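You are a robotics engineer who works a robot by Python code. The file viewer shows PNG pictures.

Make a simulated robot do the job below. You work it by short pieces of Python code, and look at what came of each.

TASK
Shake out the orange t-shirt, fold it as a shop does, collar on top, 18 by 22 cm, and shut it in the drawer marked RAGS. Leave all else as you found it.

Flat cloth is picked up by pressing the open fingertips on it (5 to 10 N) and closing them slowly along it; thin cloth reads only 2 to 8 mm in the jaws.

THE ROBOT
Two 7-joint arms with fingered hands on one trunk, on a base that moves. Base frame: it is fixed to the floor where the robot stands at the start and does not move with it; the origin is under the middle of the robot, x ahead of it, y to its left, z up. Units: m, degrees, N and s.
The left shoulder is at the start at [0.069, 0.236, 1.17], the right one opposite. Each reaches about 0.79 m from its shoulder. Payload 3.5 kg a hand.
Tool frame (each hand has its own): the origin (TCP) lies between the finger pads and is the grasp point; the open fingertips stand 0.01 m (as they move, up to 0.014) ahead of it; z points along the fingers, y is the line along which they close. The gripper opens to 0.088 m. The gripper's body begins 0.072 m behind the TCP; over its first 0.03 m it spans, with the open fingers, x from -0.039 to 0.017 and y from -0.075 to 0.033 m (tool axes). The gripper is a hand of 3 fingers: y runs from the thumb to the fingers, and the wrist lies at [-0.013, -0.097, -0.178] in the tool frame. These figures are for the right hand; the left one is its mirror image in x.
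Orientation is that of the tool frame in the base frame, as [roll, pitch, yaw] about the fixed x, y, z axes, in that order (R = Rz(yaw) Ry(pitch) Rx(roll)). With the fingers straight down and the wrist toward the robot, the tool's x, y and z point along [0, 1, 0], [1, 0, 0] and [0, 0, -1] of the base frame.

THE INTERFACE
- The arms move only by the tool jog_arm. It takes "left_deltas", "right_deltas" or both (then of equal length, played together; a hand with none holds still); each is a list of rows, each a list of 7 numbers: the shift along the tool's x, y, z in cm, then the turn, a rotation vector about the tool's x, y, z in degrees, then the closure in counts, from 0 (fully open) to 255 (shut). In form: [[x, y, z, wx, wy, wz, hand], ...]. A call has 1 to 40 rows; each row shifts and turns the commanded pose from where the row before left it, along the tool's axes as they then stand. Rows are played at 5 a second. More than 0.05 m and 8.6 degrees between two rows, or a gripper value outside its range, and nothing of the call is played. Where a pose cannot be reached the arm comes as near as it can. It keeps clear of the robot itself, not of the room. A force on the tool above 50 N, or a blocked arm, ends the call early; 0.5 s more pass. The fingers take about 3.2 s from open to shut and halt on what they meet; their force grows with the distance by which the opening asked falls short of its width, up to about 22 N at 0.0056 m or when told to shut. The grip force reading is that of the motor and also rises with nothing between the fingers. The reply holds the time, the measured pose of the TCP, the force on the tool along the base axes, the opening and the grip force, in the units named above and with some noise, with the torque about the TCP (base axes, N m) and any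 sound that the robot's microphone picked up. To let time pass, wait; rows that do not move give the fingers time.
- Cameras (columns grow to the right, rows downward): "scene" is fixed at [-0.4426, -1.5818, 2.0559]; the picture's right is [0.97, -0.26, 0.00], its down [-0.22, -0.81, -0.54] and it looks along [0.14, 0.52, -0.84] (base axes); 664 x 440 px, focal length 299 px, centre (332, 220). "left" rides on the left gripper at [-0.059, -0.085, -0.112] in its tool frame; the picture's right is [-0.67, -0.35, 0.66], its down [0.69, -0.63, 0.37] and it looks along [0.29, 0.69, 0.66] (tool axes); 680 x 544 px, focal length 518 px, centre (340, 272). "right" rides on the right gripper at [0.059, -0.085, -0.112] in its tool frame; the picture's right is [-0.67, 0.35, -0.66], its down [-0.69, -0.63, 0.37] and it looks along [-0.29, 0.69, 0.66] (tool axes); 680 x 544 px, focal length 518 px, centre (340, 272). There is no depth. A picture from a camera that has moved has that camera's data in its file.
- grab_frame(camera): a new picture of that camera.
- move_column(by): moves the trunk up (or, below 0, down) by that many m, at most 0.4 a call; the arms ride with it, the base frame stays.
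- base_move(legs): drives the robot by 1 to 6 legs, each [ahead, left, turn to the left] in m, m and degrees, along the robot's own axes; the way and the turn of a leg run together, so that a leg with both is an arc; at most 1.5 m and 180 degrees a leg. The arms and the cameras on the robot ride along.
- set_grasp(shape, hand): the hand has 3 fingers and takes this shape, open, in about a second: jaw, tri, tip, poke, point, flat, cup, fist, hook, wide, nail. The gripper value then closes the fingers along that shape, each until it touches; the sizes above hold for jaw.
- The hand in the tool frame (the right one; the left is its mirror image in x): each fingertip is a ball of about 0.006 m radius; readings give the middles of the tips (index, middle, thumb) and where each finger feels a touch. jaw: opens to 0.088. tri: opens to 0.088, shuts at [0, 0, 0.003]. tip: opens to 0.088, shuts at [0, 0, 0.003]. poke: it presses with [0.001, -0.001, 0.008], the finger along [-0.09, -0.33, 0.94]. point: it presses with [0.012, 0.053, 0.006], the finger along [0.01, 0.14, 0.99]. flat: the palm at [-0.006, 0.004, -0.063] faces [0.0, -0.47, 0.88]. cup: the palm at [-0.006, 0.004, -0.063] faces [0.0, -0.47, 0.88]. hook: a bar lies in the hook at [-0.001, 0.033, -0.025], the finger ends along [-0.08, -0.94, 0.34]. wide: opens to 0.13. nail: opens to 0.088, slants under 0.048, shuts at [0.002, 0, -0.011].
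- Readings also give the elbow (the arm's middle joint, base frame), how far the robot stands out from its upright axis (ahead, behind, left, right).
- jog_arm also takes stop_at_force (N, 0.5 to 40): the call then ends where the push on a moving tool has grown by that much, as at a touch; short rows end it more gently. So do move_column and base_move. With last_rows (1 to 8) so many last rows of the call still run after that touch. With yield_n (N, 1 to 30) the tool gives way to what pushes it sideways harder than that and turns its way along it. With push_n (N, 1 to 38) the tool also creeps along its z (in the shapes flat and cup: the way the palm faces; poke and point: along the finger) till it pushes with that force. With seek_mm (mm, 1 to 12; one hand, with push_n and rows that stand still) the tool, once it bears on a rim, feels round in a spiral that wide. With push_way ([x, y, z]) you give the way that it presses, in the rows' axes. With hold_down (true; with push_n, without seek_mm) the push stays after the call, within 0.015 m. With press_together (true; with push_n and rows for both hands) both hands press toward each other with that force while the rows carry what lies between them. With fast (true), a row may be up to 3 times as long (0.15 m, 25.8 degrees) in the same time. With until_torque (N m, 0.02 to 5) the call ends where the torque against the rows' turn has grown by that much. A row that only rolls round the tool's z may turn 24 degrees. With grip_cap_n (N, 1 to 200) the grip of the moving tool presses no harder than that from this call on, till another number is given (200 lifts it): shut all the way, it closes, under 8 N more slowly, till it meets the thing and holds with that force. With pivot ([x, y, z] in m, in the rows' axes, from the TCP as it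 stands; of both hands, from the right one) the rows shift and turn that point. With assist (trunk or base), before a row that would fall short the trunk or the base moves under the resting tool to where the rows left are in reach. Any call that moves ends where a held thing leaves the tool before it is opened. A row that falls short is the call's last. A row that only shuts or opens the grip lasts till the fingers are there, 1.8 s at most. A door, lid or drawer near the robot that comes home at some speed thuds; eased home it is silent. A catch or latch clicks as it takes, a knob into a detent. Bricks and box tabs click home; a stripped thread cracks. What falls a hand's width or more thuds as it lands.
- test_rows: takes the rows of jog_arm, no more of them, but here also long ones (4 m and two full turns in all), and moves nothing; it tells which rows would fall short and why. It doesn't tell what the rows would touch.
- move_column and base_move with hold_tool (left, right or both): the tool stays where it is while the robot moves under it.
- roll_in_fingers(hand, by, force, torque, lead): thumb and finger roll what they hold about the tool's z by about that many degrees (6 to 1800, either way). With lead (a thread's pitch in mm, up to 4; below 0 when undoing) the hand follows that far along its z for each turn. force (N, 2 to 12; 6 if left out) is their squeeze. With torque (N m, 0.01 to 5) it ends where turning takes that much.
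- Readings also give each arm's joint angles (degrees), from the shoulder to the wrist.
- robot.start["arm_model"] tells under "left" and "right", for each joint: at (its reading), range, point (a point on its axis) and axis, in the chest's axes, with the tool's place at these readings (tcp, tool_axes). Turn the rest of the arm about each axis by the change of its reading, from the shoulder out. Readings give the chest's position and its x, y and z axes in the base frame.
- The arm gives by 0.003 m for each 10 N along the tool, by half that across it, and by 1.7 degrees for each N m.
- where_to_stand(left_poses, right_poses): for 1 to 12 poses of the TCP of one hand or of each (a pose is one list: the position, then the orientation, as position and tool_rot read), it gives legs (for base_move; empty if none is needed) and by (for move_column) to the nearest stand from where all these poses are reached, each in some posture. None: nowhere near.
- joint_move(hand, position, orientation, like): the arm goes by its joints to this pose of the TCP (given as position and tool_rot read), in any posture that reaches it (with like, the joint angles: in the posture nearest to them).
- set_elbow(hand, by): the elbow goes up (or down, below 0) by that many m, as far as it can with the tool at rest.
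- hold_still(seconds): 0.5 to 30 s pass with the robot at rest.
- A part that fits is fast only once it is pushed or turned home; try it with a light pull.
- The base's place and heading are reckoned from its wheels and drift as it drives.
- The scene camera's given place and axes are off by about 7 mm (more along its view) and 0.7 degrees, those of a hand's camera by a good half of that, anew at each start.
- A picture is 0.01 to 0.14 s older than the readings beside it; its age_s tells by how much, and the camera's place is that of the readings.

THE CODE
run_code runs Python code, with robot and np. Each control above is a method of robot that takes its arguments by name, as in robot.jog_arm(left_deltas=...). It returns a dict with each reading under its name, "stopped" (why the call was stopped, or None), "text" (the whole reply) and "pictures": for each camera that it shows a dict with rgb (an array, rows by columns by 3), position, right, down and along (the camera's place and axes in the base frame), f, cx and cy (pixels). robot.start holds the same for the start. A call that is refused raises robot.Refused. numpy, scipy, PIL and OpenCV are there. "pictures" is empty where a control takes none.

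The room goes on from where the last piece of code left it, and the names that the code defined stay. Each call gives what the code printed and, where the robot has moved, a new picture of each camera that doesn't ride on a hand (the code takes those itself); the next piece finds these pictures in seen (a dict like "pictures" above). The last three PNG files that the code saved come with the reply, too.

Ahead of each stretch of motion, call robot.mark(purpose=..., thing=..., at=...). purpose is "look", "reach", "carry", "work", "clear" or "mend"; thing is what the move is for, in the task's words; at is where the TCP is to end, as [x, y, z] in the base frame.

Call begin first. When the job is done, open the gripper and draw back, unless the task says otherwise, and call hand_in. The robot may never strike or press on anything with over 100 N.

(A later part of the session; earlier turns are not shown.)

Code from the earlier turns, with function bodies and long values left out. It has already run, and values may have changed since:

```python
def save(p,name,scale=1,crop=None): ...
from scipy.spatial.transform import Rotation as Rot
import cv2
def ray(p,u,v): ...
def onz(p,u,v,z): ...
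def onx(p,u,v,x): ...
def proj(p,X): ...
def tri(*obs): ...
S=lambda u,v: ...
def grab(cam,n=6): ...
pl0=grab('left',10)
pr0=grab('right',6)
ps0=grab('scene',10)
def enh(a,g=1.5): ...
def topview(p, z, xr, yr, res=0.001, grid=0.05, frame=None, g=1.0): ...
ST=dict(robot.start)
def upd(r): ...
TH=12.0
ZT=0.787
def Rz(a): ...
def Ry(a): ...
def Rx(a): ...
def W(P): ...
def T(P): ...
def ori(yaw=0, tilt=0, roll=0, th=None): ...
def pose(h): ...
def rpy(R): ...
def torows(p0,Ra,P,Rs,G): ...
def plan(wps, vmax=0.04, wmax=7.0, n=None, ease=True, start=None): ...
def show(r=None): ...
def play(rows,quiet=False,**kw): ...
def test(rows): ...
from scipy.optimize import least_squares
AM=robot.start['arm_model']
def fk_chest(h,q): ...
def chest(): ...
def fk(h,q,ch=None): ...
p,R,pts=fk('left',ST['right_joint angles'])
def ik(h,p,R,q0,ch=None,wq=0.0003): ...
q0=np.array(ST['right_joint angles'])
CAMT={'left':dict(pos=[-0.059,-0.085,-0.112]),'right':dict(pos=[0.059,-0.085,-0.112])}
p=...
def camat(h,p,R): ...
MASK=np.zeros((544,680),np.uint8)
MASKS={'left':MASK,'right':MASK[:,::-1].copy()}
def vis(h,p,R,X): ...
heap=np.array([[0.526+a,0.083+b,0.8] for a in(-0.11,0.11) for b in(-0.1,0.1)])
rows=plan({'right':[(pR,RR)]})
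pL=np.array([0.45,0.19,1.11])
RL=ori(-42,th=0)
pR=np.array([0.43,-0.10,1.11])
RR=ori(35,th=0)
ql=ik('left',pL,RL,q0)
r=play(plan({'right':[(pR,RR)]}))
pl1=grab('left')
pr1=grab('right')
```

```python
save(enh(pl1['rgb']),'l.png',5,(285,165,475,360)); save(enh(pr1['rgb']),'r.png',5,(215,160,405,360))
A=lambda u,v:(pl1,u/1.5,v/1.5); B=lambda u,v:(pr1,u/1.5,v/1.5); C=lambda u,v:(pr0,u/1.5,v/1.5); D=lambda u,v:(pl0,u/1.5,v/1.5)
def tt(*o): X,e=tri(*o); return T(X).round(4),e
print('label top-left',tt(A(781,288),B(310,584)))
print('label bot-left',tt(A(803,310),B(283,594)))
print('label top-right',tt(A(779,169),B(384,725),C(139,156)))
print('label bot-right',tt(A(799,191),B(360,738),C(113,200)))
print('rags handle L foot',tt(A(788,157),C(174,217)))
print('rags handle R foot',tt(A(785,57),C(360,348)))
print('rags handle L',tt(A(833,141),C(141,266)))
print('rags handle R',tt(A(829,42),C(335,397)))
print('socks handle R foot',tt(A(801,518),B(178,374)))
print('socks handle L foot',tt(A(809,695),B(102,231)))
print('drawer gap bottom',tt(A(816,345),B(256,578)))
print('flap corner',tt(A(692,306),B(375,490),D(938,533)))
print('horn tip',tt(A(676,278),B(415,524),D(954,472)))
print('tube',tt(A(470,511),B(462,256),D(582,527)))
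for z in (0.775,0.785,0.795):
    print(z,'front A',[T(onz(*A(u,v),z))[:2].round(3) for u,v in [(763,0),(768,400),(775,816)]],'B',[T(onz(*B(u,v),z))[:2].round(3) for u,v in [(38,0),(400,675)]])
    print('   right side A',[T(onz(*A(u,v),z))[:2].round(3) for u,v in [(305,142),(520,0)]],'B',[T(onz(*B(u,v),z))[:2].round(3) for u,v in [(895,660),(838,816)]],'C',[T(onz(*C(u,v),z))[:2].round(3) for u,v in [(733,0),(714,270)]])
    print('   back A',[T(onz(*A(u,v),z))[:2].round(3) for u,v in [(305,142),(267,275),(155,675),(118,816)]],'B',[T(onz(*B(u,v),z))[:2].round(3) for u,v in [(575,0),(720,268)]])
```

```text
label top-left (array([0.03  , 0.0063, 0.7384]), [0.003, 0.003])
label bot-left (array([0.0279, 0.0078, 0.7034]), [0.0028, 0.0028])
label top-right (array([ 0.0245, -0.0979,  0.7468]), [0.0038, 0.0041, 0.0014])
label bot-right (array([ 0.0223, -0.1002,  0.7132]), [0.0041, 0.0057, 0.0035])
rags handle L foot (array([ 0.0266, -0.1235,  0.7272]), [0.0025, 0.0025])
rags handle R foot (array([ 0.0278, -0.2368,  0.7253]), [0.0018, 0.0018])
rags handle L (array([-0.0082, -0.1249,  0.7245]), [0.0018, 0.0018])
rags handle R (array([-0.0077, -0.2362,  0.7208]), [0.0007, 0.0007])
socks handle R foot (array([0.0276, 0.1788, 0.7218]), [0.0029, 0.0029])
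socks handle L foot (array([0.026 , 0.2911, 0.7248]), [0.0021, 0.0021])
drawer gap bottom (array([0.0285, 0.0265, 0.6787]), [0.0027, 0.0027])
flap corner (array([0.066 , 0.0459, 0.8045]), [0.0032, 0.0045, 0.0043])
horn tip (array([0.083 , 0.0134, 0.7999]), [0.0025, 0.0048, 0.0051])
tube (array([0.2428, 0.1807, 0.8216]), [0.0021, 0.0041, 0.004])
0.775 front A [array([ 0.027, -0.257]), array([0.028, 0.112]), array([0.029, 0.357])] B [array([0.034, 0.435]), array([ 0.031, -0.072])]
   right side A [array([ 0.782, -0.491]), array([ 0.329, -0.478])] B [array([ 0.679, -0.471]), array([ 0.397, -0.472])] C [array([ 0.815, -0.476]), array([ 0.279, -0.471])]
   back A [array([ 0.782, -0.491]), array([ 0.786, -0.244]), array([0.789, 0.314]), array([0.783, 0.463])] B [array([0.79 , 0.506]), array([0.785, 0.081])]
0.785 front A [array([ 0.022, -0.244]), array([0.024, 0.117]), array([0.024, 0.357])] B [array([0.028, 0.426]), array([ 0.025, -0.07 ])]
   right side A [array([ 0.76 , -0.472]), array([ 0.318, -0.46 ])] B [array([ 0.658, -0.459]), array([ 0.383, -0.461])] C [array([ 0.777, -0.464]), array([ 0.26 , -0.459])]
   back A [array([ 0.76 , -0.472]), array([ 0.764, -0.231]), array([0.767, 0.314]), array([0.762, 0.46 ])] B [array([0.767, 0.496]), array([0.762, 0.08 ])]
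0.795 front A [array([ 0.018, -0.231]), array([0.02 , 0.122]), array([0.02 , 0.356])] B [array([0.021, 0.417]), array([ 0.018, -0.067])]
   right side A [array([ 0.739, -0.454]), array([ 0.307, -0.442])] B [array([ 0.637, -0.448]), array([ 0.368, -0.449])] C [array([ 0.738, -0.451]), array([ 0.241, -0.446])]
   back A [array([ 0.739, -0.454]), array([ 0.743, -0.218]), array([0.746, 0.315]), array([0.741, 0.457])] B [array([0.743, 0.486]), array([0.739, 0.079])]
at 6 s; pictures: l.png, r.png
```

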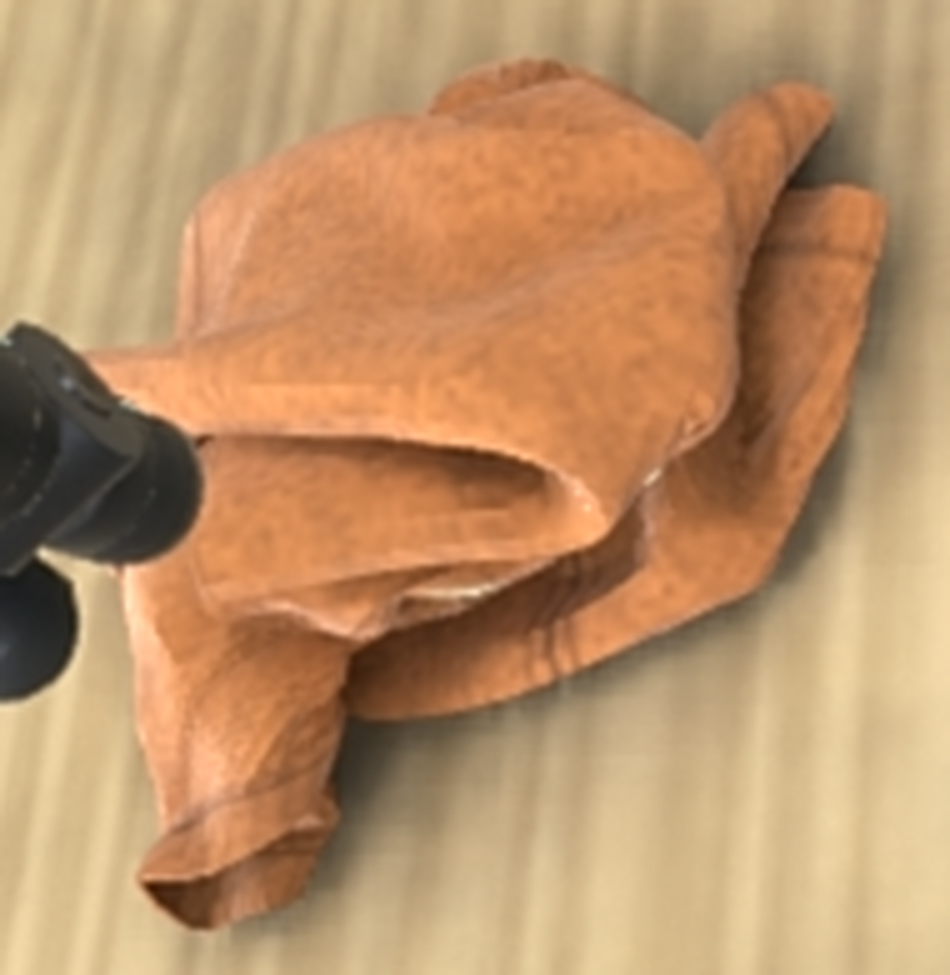

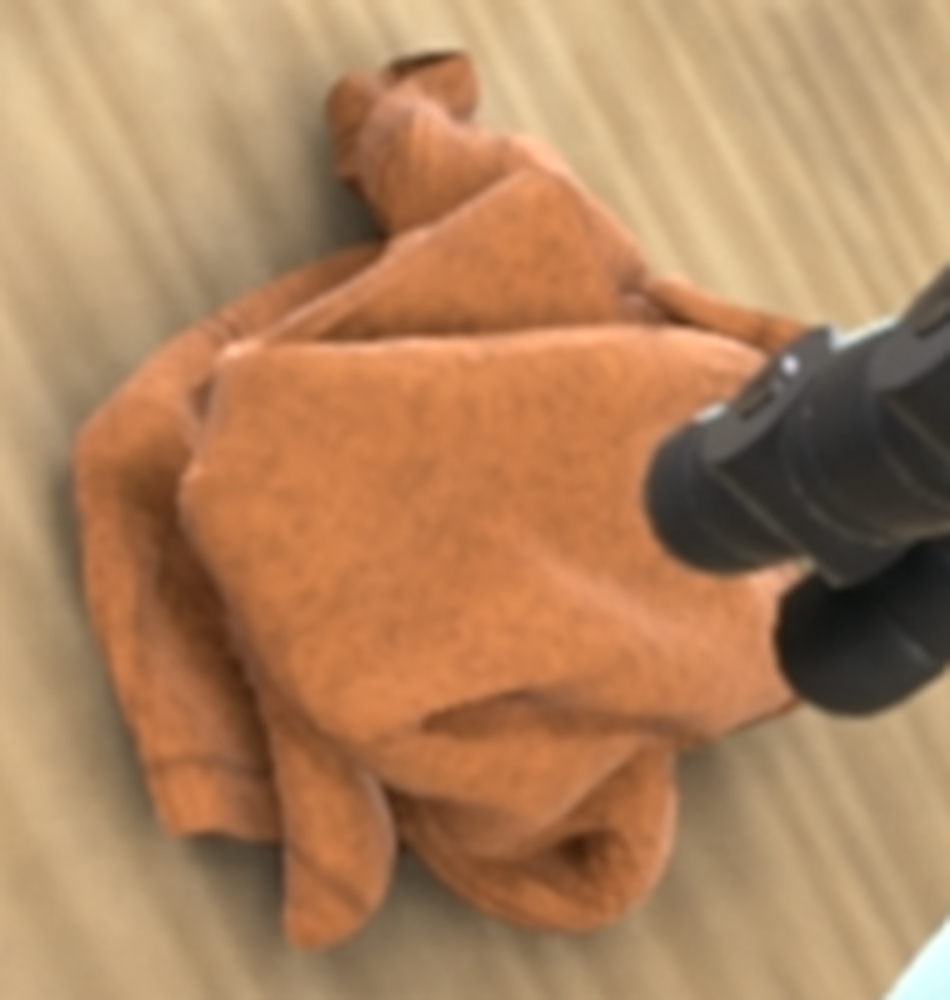

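```python
def base_leg(u,v,hd=None):
    x,y,a=ST['robot x, y, heading']; g=W([u,v,0]); hd=TH if hd is None else TH+hd
    d=Rz(-(a+(hd-a)/2))@np.array([g[0]-x,g[1]-y,0]); return [round(float(d[0]),4),round(float(d[1]),4),round(hd-a,2)]
leg=base_leg(-0.31,0.04); print(leg)
robot.mark(purpose='reach',thing='orange t-shirt',at=W([0.12,-0.06,1.11]).round(3).tolist())
r=upd(robot.base_move(legs=[leg])); show(r); print(T([*ST['robot x, y, heading'][:2],0]))
pl2=grab('left'); pr2=grab('right')
save(enh(pl2['rgb'],1.3),'l.png',1.5); save(enh(pr2['rgb'],1.2),'r.png',1.5)
```

```text
[0.2617, -0.1454, 11.8]
left T [0.1448 0.2262 1.1092] rot [-179.8, 0.0, 60.1] F [-0.8, 0.2, -0.4] w 0.0875 gf 0.0 elbowT [-0.066  0.521  1.175] q [67.3, 74.7, -29.8, 120.8, 118.0, -92.9, 47.9]
right T [ 0.1233 -0.064   1.1096] rot [-179.8, 0.0, 136.7] F [-0.1, 0.9, 0.3] w 0.0878 gf 0.0 elbowT [-0.005 -0.39   1.184] q [80.6, 61.2, -40.4, 126.3, 110.5, -103.0, 78.3]
clock 8.7 stopped None base [0.2757, -0.1174, 11.9] chest [0.2893, -0.1152, 1.1606] [-0.237, 0.217]
[-0.30823783  0.03750584  0.        ]
at 9 s; pictures: scene, l.png, r.png
```

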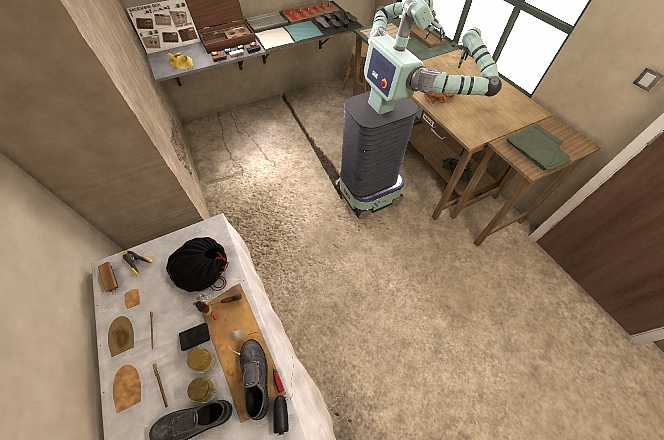

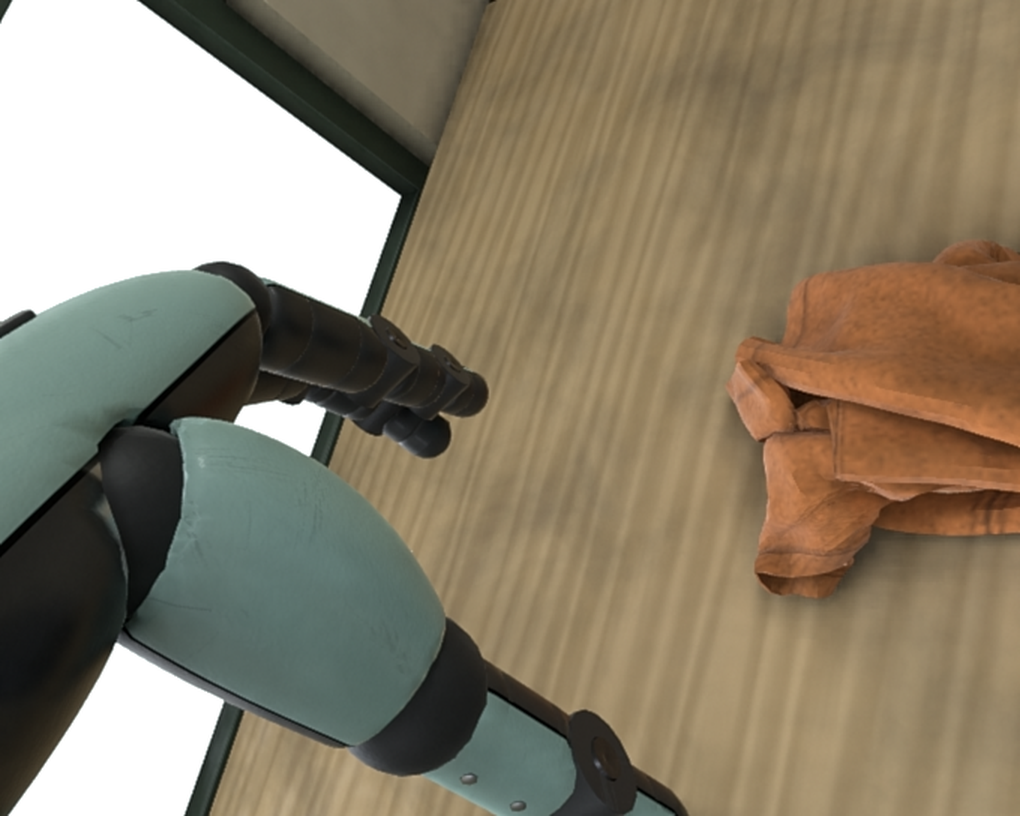

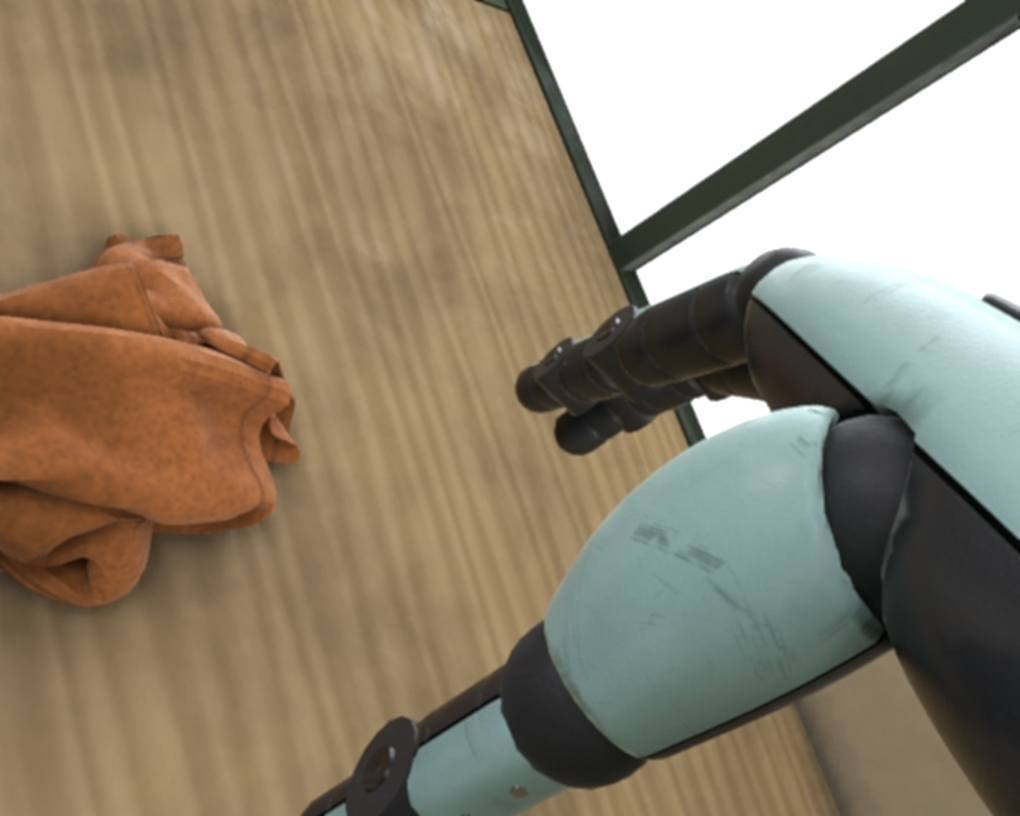

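```python
A2=lambda u,v:(pl2,u/1.5,v/1.5); B2=lambda u,v:(pr2,u/1.5,v/1.5)
print('tube far corner new',tt(A2(756,575),B2(180,237)),'old',tt(A(470,511),B(462,256),D(582,527)))
print('tri corner new',tt(A2(836,480),B2(135,263)),'old',tt(A(326*1.5,286*1.5),B(322*1.5,194*1.5),D(419*1.5,331*1.5)))
print('hem peak new',tt(A2(748,340),B2(290,385)))
print('tube near corner',tt(A2(850,565),B2(113,237)))
def tv(p,z,ur,vr,res=0.001,grid=0.05,g=1.3): return topview(p,z,ur,vr,res,grid,frame=W,g=g)
ims=[tv(p,0.805,(0.0,0.36),(-0.05,0.25),0.0007,0.02*2.5) for p in (pl0,pl1,pr1,pl2,pr2,ps0)]
save(np.vstack([np.hstack(ims[:3]),np.hstack(ims[3:])]),'t.png')
save(enh(pl2['rgb'],1.6),'l.png',5,(470,200,680,410))
```

```text
tube far corner new (array([0.248 , 0.1815, 0.8117]), [0.0014, 0.0014]) old (array([0.2428, 0.1807, 0.8216]), [0.0021, 0.0041, 0.004])
tri corner new (array([0.1932, 0.1368, 0.8595]), [0.0011, 0.0011]) old (array([0.1959, 0.1362, 0.8608]), [0.0011, 0.0028, 0.0029])
hem peak new (array([0.2548, 0.0603, 0.8615]), [0.0002, 0.0002])
tube near corner (array([0.1969, 0.1702, 0.8272]), [0.0025, 0.0025])
at 9 s; pictures: t.png, l.png
```

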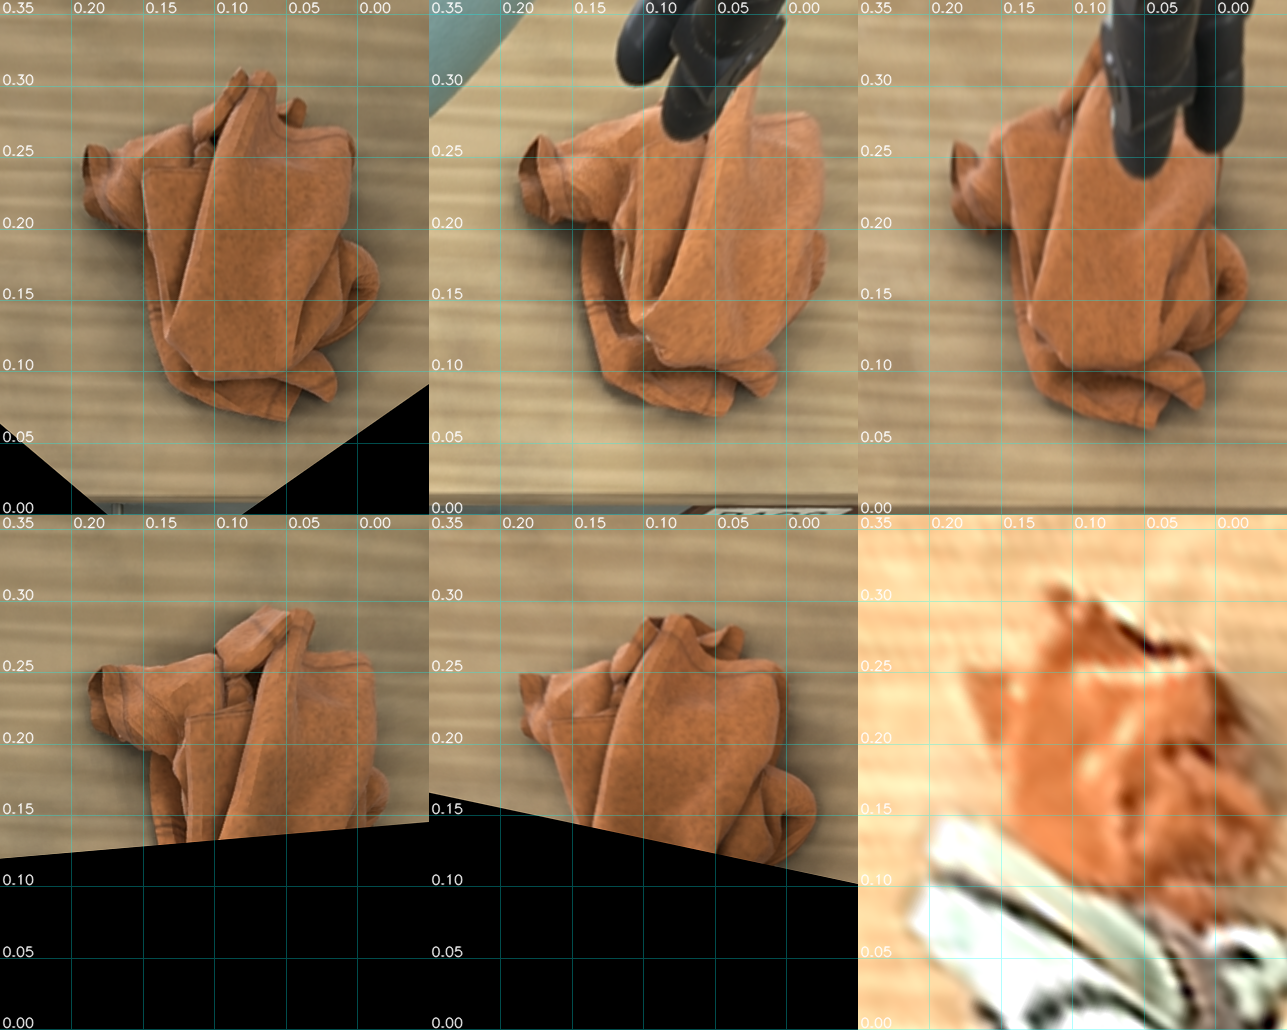

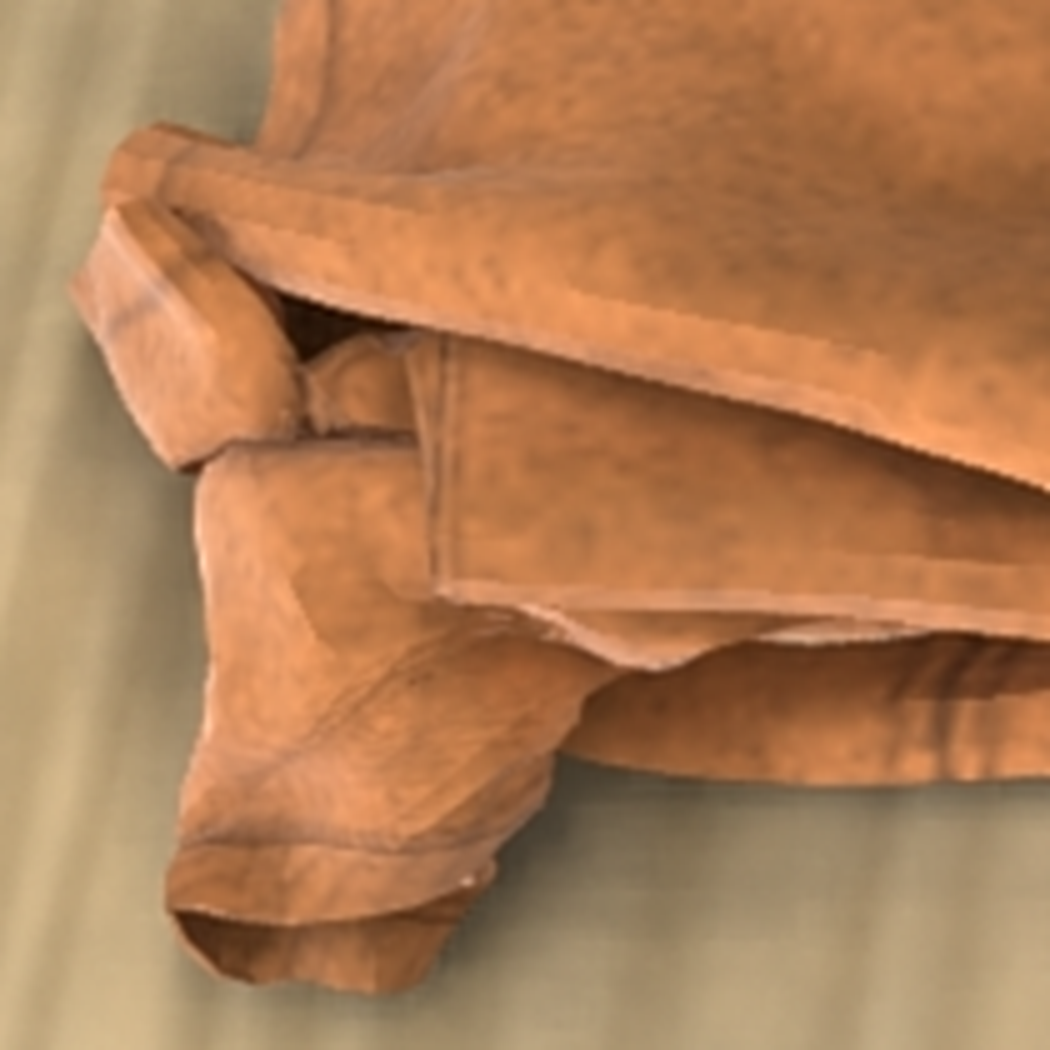

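```python
# zoomed-picture coordinates
Dz=lambda u,v:(pl0,375+u/4,195+v/4); Az=lambda u,v:(pl1,285+u/5,165+v/5); Bz=lambda u,v:(pr1,215+u/5,160+v/5)
print('panel near-left',tt(Dz(522,783),Az(608,530),Bz(225,352)))
print('panel near-mid',tt(Dz(680,782),Az(715,425),Bz(185,480)))
print('panel near-right',tt(Dz(852,560),Az(705,150),Bz(350,740)))
print('flap corner',tt(Dz(1005,645),Az(884,205),Bz(168,832)))
print('flap stitch at edge',tt(Dz(942,692),Az(875,262),Bz(147,772)))
print('flap bend',tt(Dz(650,865),Az(762,590),Bz(78,450)))
print('armhole at edge',tt(Dz(445,780),Az(562,678),Bz(205,325)))
print('horn tip',tt(Dz(1043,485),Az(833,108),Bz(295,945)))
print('horn stitch near',tt(Dz(950,515),Az(795,150),Bz(285,855)))
print('horn root',tt(Dz(845,590),Az(738,280),Bz(255,690)))
```

```text
panel near-left (array([0.1079, 0.1267, 0.8374]), [0.0032, 0.0018, 0.0033])
panel near-mid (array([0.086 , 0.1062, 0.8329]), [0.0034, 0.0026, 0.0033])
panel near-right (array([0.0842, 0.0484, 0.842 ]), [0.0067, 0.0039, 0.0066])
flap corner (array([0.0666, 0.0464, 0.8018]), [0.0038, 0.0034, 0.0042])
flap stitch at edge (array([0.0691, 0.0599, 0.802 ]), [0.0049, 0.0029, 0.0049])
flap bend (array([0.0953, 0.1267, 0.7975]), [0.0041, 0.0032, 0.0041])
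armhole at edge (array([0.1397, 0.1418, 0.804 ]), [0.0044, 0.0034, 0.0047])
horn tip (array([0.0826, 0.0145, 0.798 ]), [0.0048, 0.0028, 0.0046])
horn stitch near (array([0.0865, 0.0307, 0.8075]), [0.0046, 0.0029, 0.0047])
horn root (array([0.0951, 0.06  , 0.8112]), [0.002, 0.0038, 0.002])
at 9 s; pictures: none, as the robot has not moved
```

```python
def mark(purpose,thing,P): robot.mark(purpose=purpose,thing=thing,at=np.round(W(P),3).tolist())
def tipsT(h):
    p,R=pose(h); return T(np.array(ST[h+'_fingertips'])@R.T+p).round(4)
rows=plan({'left':[(W([0.222,0.166,0.875]),ori(-18),20)],'right':[(W([0.07,-0.09,1.0]),ori(30),60)]})
test(rows)
mark('reach','orange t-shirt sleeve',[0.222,0.166,0.875])
r=play(rows)
pl3=grab('left'); pr3=grab('right')
def annot(p,pts,g=1.4,s=1.5):
    im=np.ascontiguousarray(cv2.resize(enh(p['rgb'],g).astype(np.uint8),None,fx=s,fy=s,interpolation=cv2.INTER_CUBIC))
    for i,X in enumerate(pts):
        u,v=proj(p,W(X))*s; cv2.circle(im,(int(u),int(v)),5,(0,255,255),1,cv2.LINE_AA); cv2.putText(im,str(i),(int(u)+6,int(v)),0,0.5,(0,255,255),1,cv2.LINE_AA)
    return im
tp=tipsT('left'); print(tp); tp[:,2]=ZT+0.006
save(annot(pl3,list(tp)+[[0.222,0.166,0.805]]),'l.png'); save(annot(pr3,tp),'r.png')
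```

```text
8 rows: every row is in reach
left fingertips at the last pose, as now bent (base frame): [[0.815, 0.108, 0.874], [0.817, 0.122, 0.873], [0.717, 0.123, 0.875]]
right fingertips at the last pose, as now bent (base frame): [[0.703, -0.127, 0.999], [0.714, -0.137, 0.998], [0.633, -0.197, 1.0]]
left T [0.2202 0.1656 0.8755] rot [-179.8, -0.1, 83.8] F [0.8, 1.1, 0.2] w 0.0791 gf 0.0 elbowT [-0.03   0.445  1.029] q [52.4, 47.1, -48.4, 107.8, 63.5, -84.3, 69.9]
right T [ 0.0687 -0.0907  1.0007] rot [179.9, 0.0, 131.8] F [-1.8, -0.7, 1.0] w 0.07 gf 0.0 elbowT [-0.048 -0.427  1.115] q [60.2, 64.8, -42.1, 144.3, 90.0, -99.7, 87.8]
clock 10.7 stopped None base [0.2757, -0.1174, 11.9] chest [0.2877, -0.1156, 1.1603] [-0.237, 0.217]
  > left joints allow a turn about the tool's z of: [280.0, -70.0]
  > right joints allow a turn about the tool's z of: [0.0, -120.0]
[[0.2629 0.1463 0.8724]
 [0.2673 0.1602 0.8726]
 [0.174  0.1801 0.8732]]
at 11 s; pictures: scene, l.png, r.png
```

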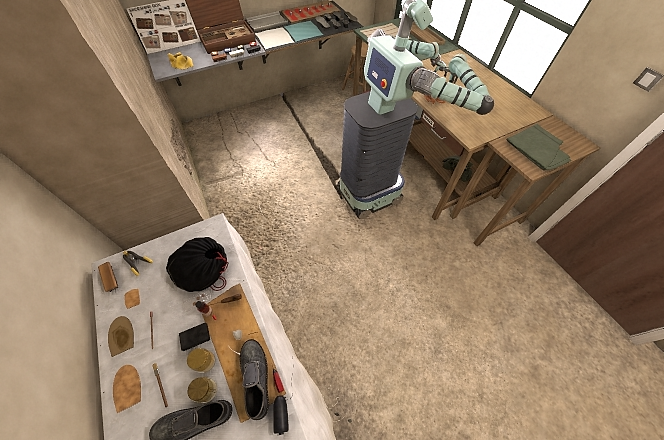

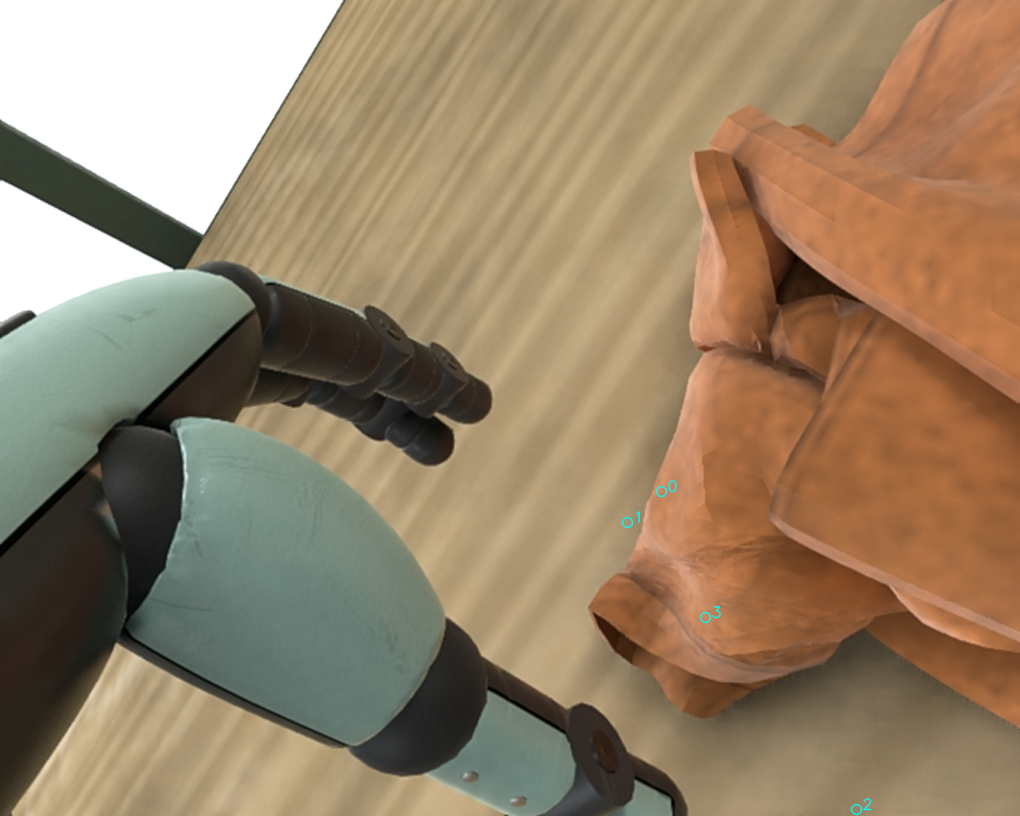

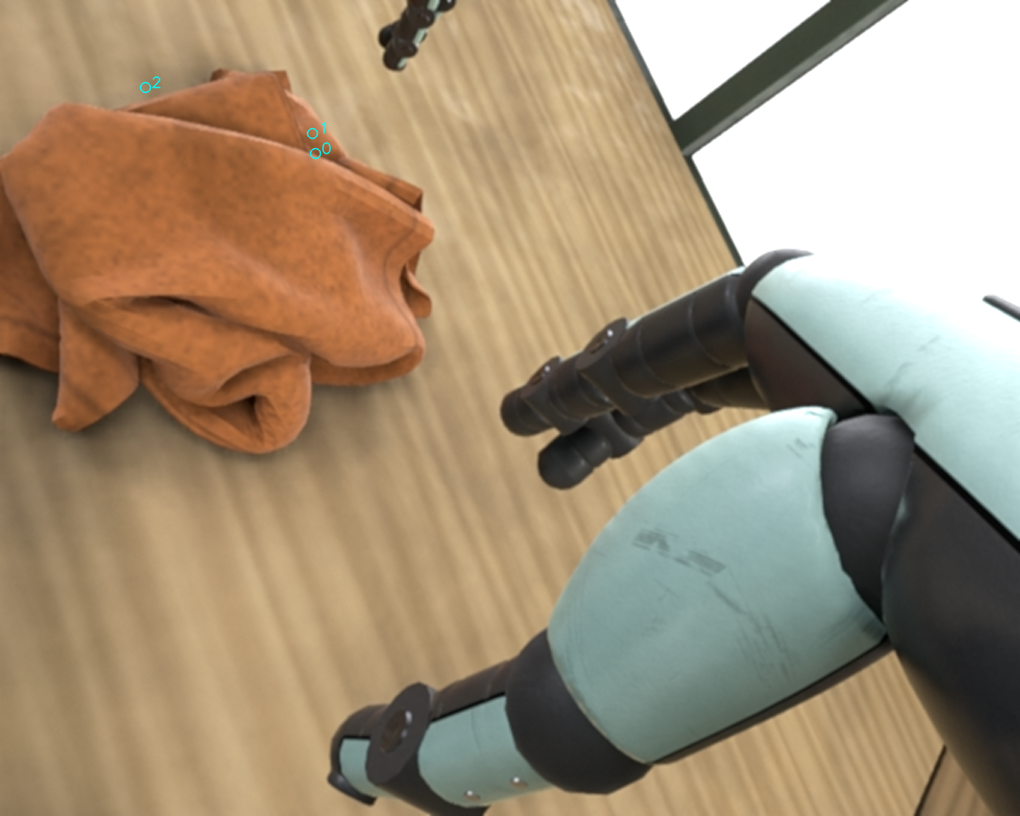

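```python
mark('reach','orange t-shirt sleeve',[0.228,0.165,0.797])
r=play(plan({'left':[(W([0.228,0.165,0.812]),ori(-18),20)]},vmax=0.025),quiet=True)
r=play({'left_deltas':[[0,0,0.4,0,0,0,20]]*7},stop_at_force=5)
print(tipsT('left'))
```

```text
left T [0.2291 0.1654 0.8088] rot [179.6, -0.1, 84.4] F [0.0, -0.4, 2.2] w 0.0791 gf 0.0 elbowT [-0.043  0.431  0.996] q [47.3, 42.5, -50.9, 99.6, 52.6, -74.1, 65.0]
right T [ 0.0687 -0.0906  1.0006] rot [179.9, 0.0, 131.9] F [-2.3, -1.5, 0.7] w 0.0661 gf 0.1 elbowT [-0.048 -0.427  1.115] q [60.3, 64.8, -42.1, 144.3, 90.1, -99.7, 87.8]
clock 13.1 stopped stopped in row 3 (left hand): the force on the tool changed by as much as was asked; the commanded pose now lies on the row's line, as far along as the tool got base [0.2757, -0.1174, 11.9] chest [0.2877, -0.1157, 1.1602] [-0.237, 0.218]
  > left_touch: [-, [0.0073, 0.0491, 0.0099], -]
  > left joints allow a turn about the tool's z of: [130.0, -110.0]
  > stopped in row 3 (left hand): the force on the tool changed by as much as was asked; the commanded pose now lies on the row's line, as far along as the tool got
[[0.2721 0.1465 0.8062]
 [0.2763 0.1604 0.8063]
 [0.1829 0.1793 0.806 ]]
at 13 s; pictures: scene
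```

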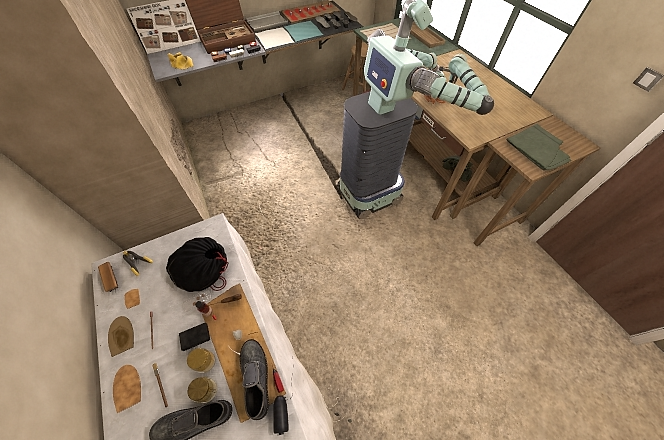

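```python
ZT=0.799
def closerows(g0,n): return [[0,0,0,0,0,0,int(round(g))] for g in np.linspace(g0,255,n+1)[1:]]+[[0,0,0,0,0,0,255]]*2
mark('work','orange t-shirt sleeve',[0.229,0.165,0.809])
r=play({'left_deltas':closerows(20,12)},push_n=3)
print(tipsT('left'))
pl4=grab('left',3); save(enh(pl4['rgb'],1.4),'l.png',1.5)
```

```text
left T [0.2287 0.1652 0.809 ] rot [179.7, 0.0, 84.3] F [0.7, -0.2, 3.6] w 0.0066 gf 21.6 elbowT [-0.043  0.431  0.997] q [47.3, 42.5, -50.8, 99.6, 52.7, -74.1, 64.9]
right T [ 0.0684 -0.0908  1.0007] rot [179.9, 0.0, 131.9] F [-1.5, -1.0, 0.1] w 0.0661 gf 0.1 elbowT [-0.048 -0.427  1.115] q [60.3, 64.8, -42.1, 144.3, 90.0, -99.7, 87.8]
clock 19.9 stopped None base [0.2757, -0.1174, 11.9] chest [0.2874, -0.116, 1.1602] [-0.237, 0.218]
  > left_mean force: [0.69, 0.3, 2.68]
  > left_touch: [[-0.0026, 0.0093, 0.0095], -, -]
  > right_mean force: [-1.59, -1.16, 0.17]
  > left joints allow a turn about the tool's z of: [130.0, -110.0]
[[0.2363 0.1621 0.8063]
 [0.2388 0.1713 0.8077]
 [0.2241 0.1676 0.8085]]
at 20 s; pictures: scene, l.png
```

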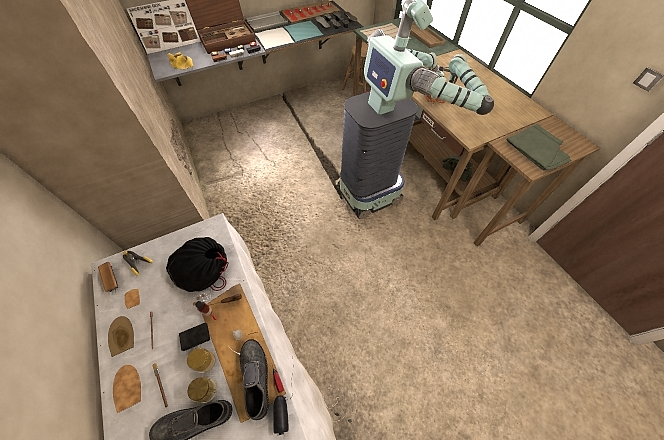

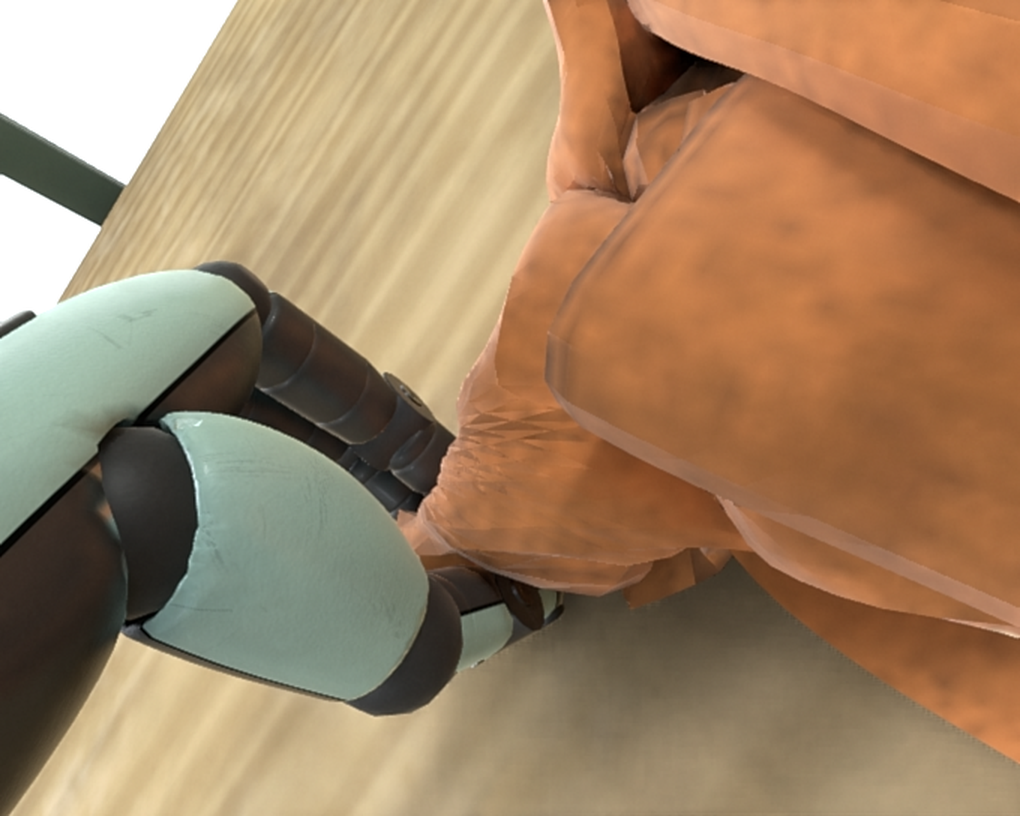

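```python
rows=plan({'left':[(W([0.24,0.19,0.86]),None,255),(W([0.33,0.31,0.94]),ori(-18),255)],'right':[(W([0.06,-0.06,0.99]),ori(28),60),(W([0.06,-0.01,0.96]),ori(25),60)]},vmax=0.03)
test(rows)
mark('work','orange t-shirt',[0.33,0.31,0.94])
r=play(rows)
pl5=grab('left',3); pr5=grab('right'); ps5=grab('scene')
save(enh(pl5['rgb'],1.4),'l.png',1.5); save(enh(pr5['rgb'],1.2),'r.png',1.5); save(ps5,'s.png',6,(380,20,560,170))
```

```text
10 rows: every row is in reach
left fingertips at the last pose, as now bent (base frame): [[0.852, 0.28, 0.936], [0.853, 0.29, 0.937], [0.839, 0.283, 0.938]]
right fingertips at the last pose, as now bent (base frame): [[0.674, -0.059, 0.957], [0.682, -0.07, 0.957], [0.614, -0.11, 0.958]]
left T [0.3308 0.3099 0.9385] rot [179.9, 0.2, 84.2] F [0.5, 0.3, -0.2] w 0.0066 gf 21.8 elbowT [-0.022  0.468  1.086] q [60.2, 55.2, -40.2, 79.7, 84.1, -73.1, 33.7]
right T [ 0.0604 -0.0088  0.96  ] rot [-180.0, 0.1, 127.1] F [-1.4, -1.6, 1.8] w 0.0661 gf 0.1 elbowT [-0.002 -0.326  1.029] q [58.5, 38.4, -50.0, 139.4, 84.0, -126.6, 109.2]
clock 22.8 stopped None base [0.2757, -0.1174, 11.9] chest [0.288, -0.1147, 1.1601] [-0.237, 0.218]
  > left joints allow a turn about the tool's z of: [60.0, -120.0]
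  > right joints allow a turn about the tool's z of: [30.0, -160.0]
at 23 s; pictures: scene, l.png, r.png, s.png
```

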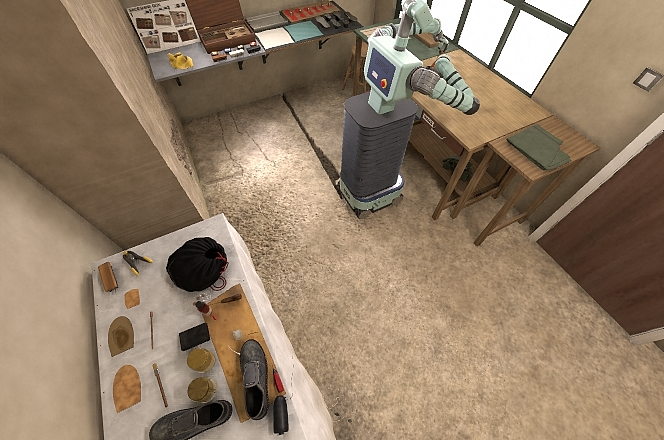

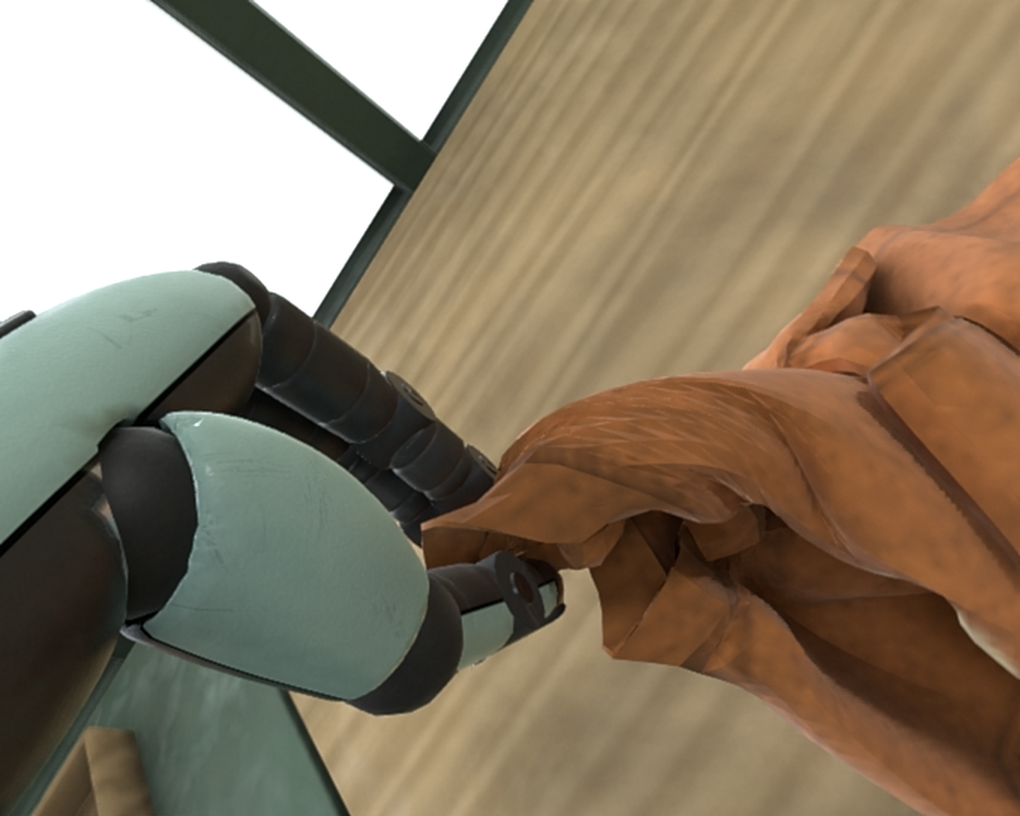

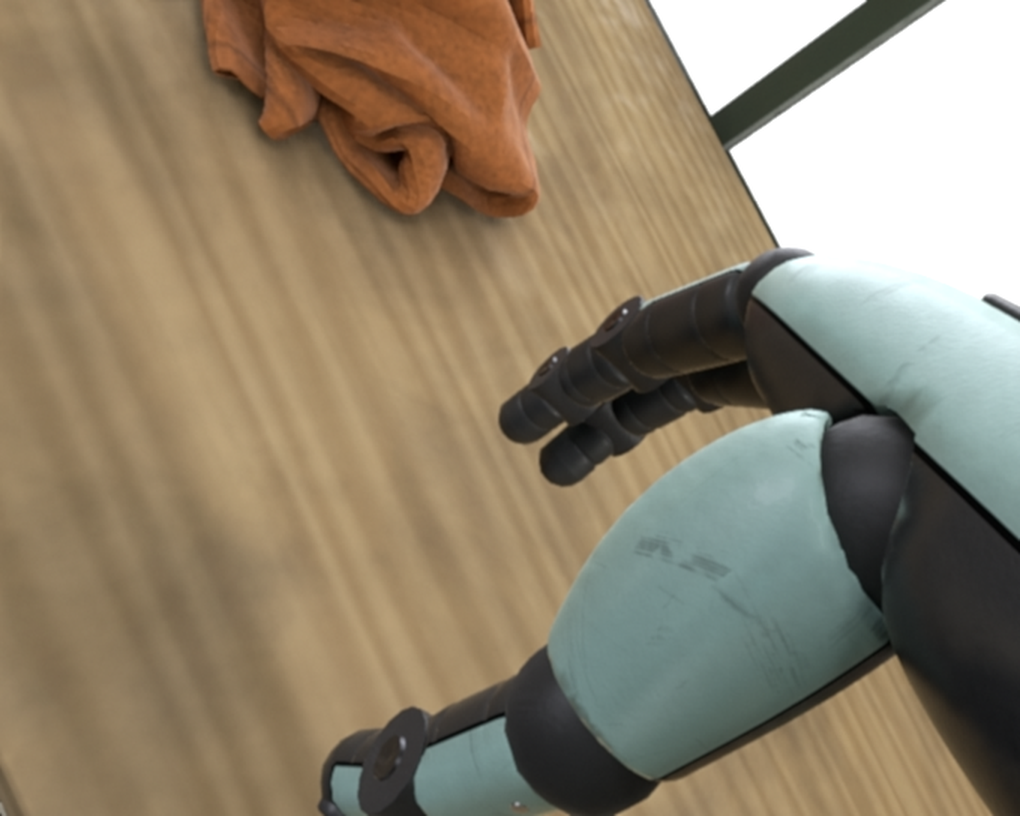

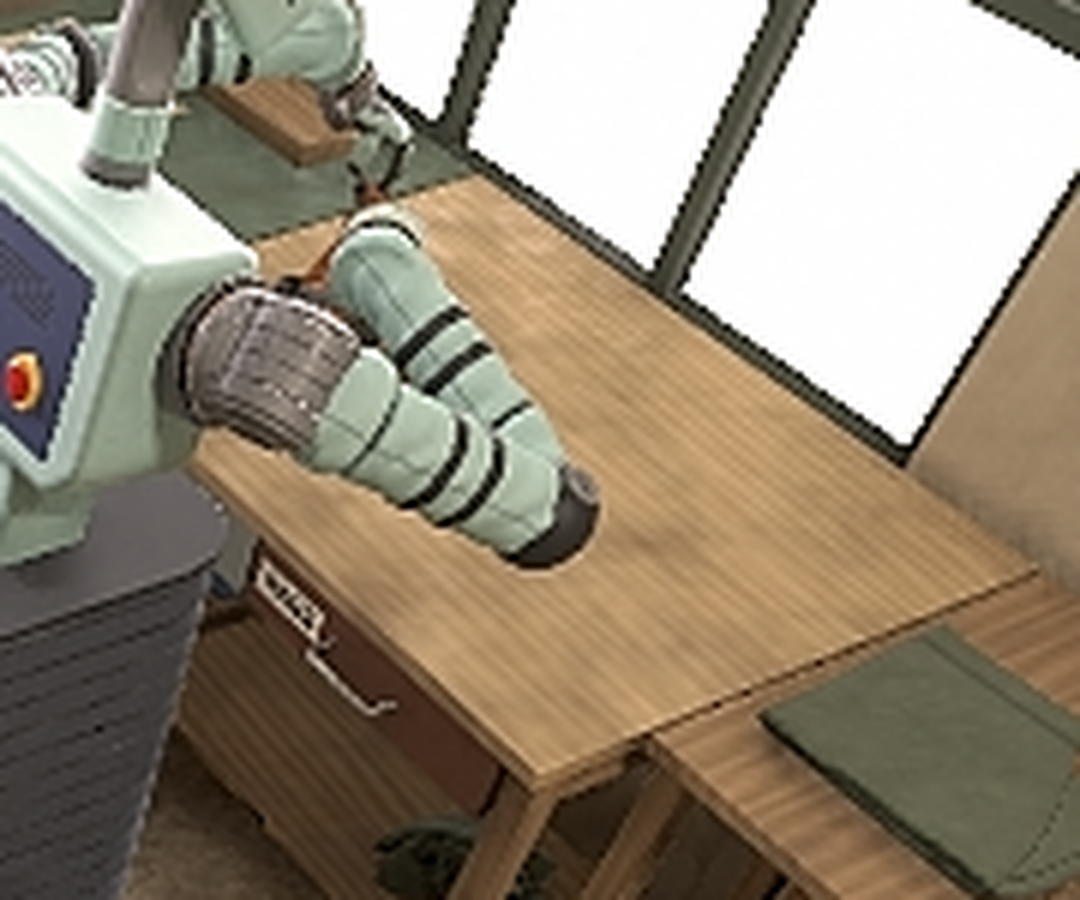

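```python
pl5=grab('left',8)
def gam(a,g=1.0,y=0.7): return np.clip(255*(np.asarray(a,float)*g/255)**y,0,255)
save(gam(pl5['rgb'],1.3,0.8),'l.png',2.8,(260,100,680,544))
save(gam(pr5['rgb'],1.2,0.9),'r.png',4,(110,0,390,170))
save(tv(pr5,0.805,(0.05,0.45),(0.05,0.4),0.0005),'t.png')
```

```text
at 23 s; pictures: l.png, r.png, t.png
```

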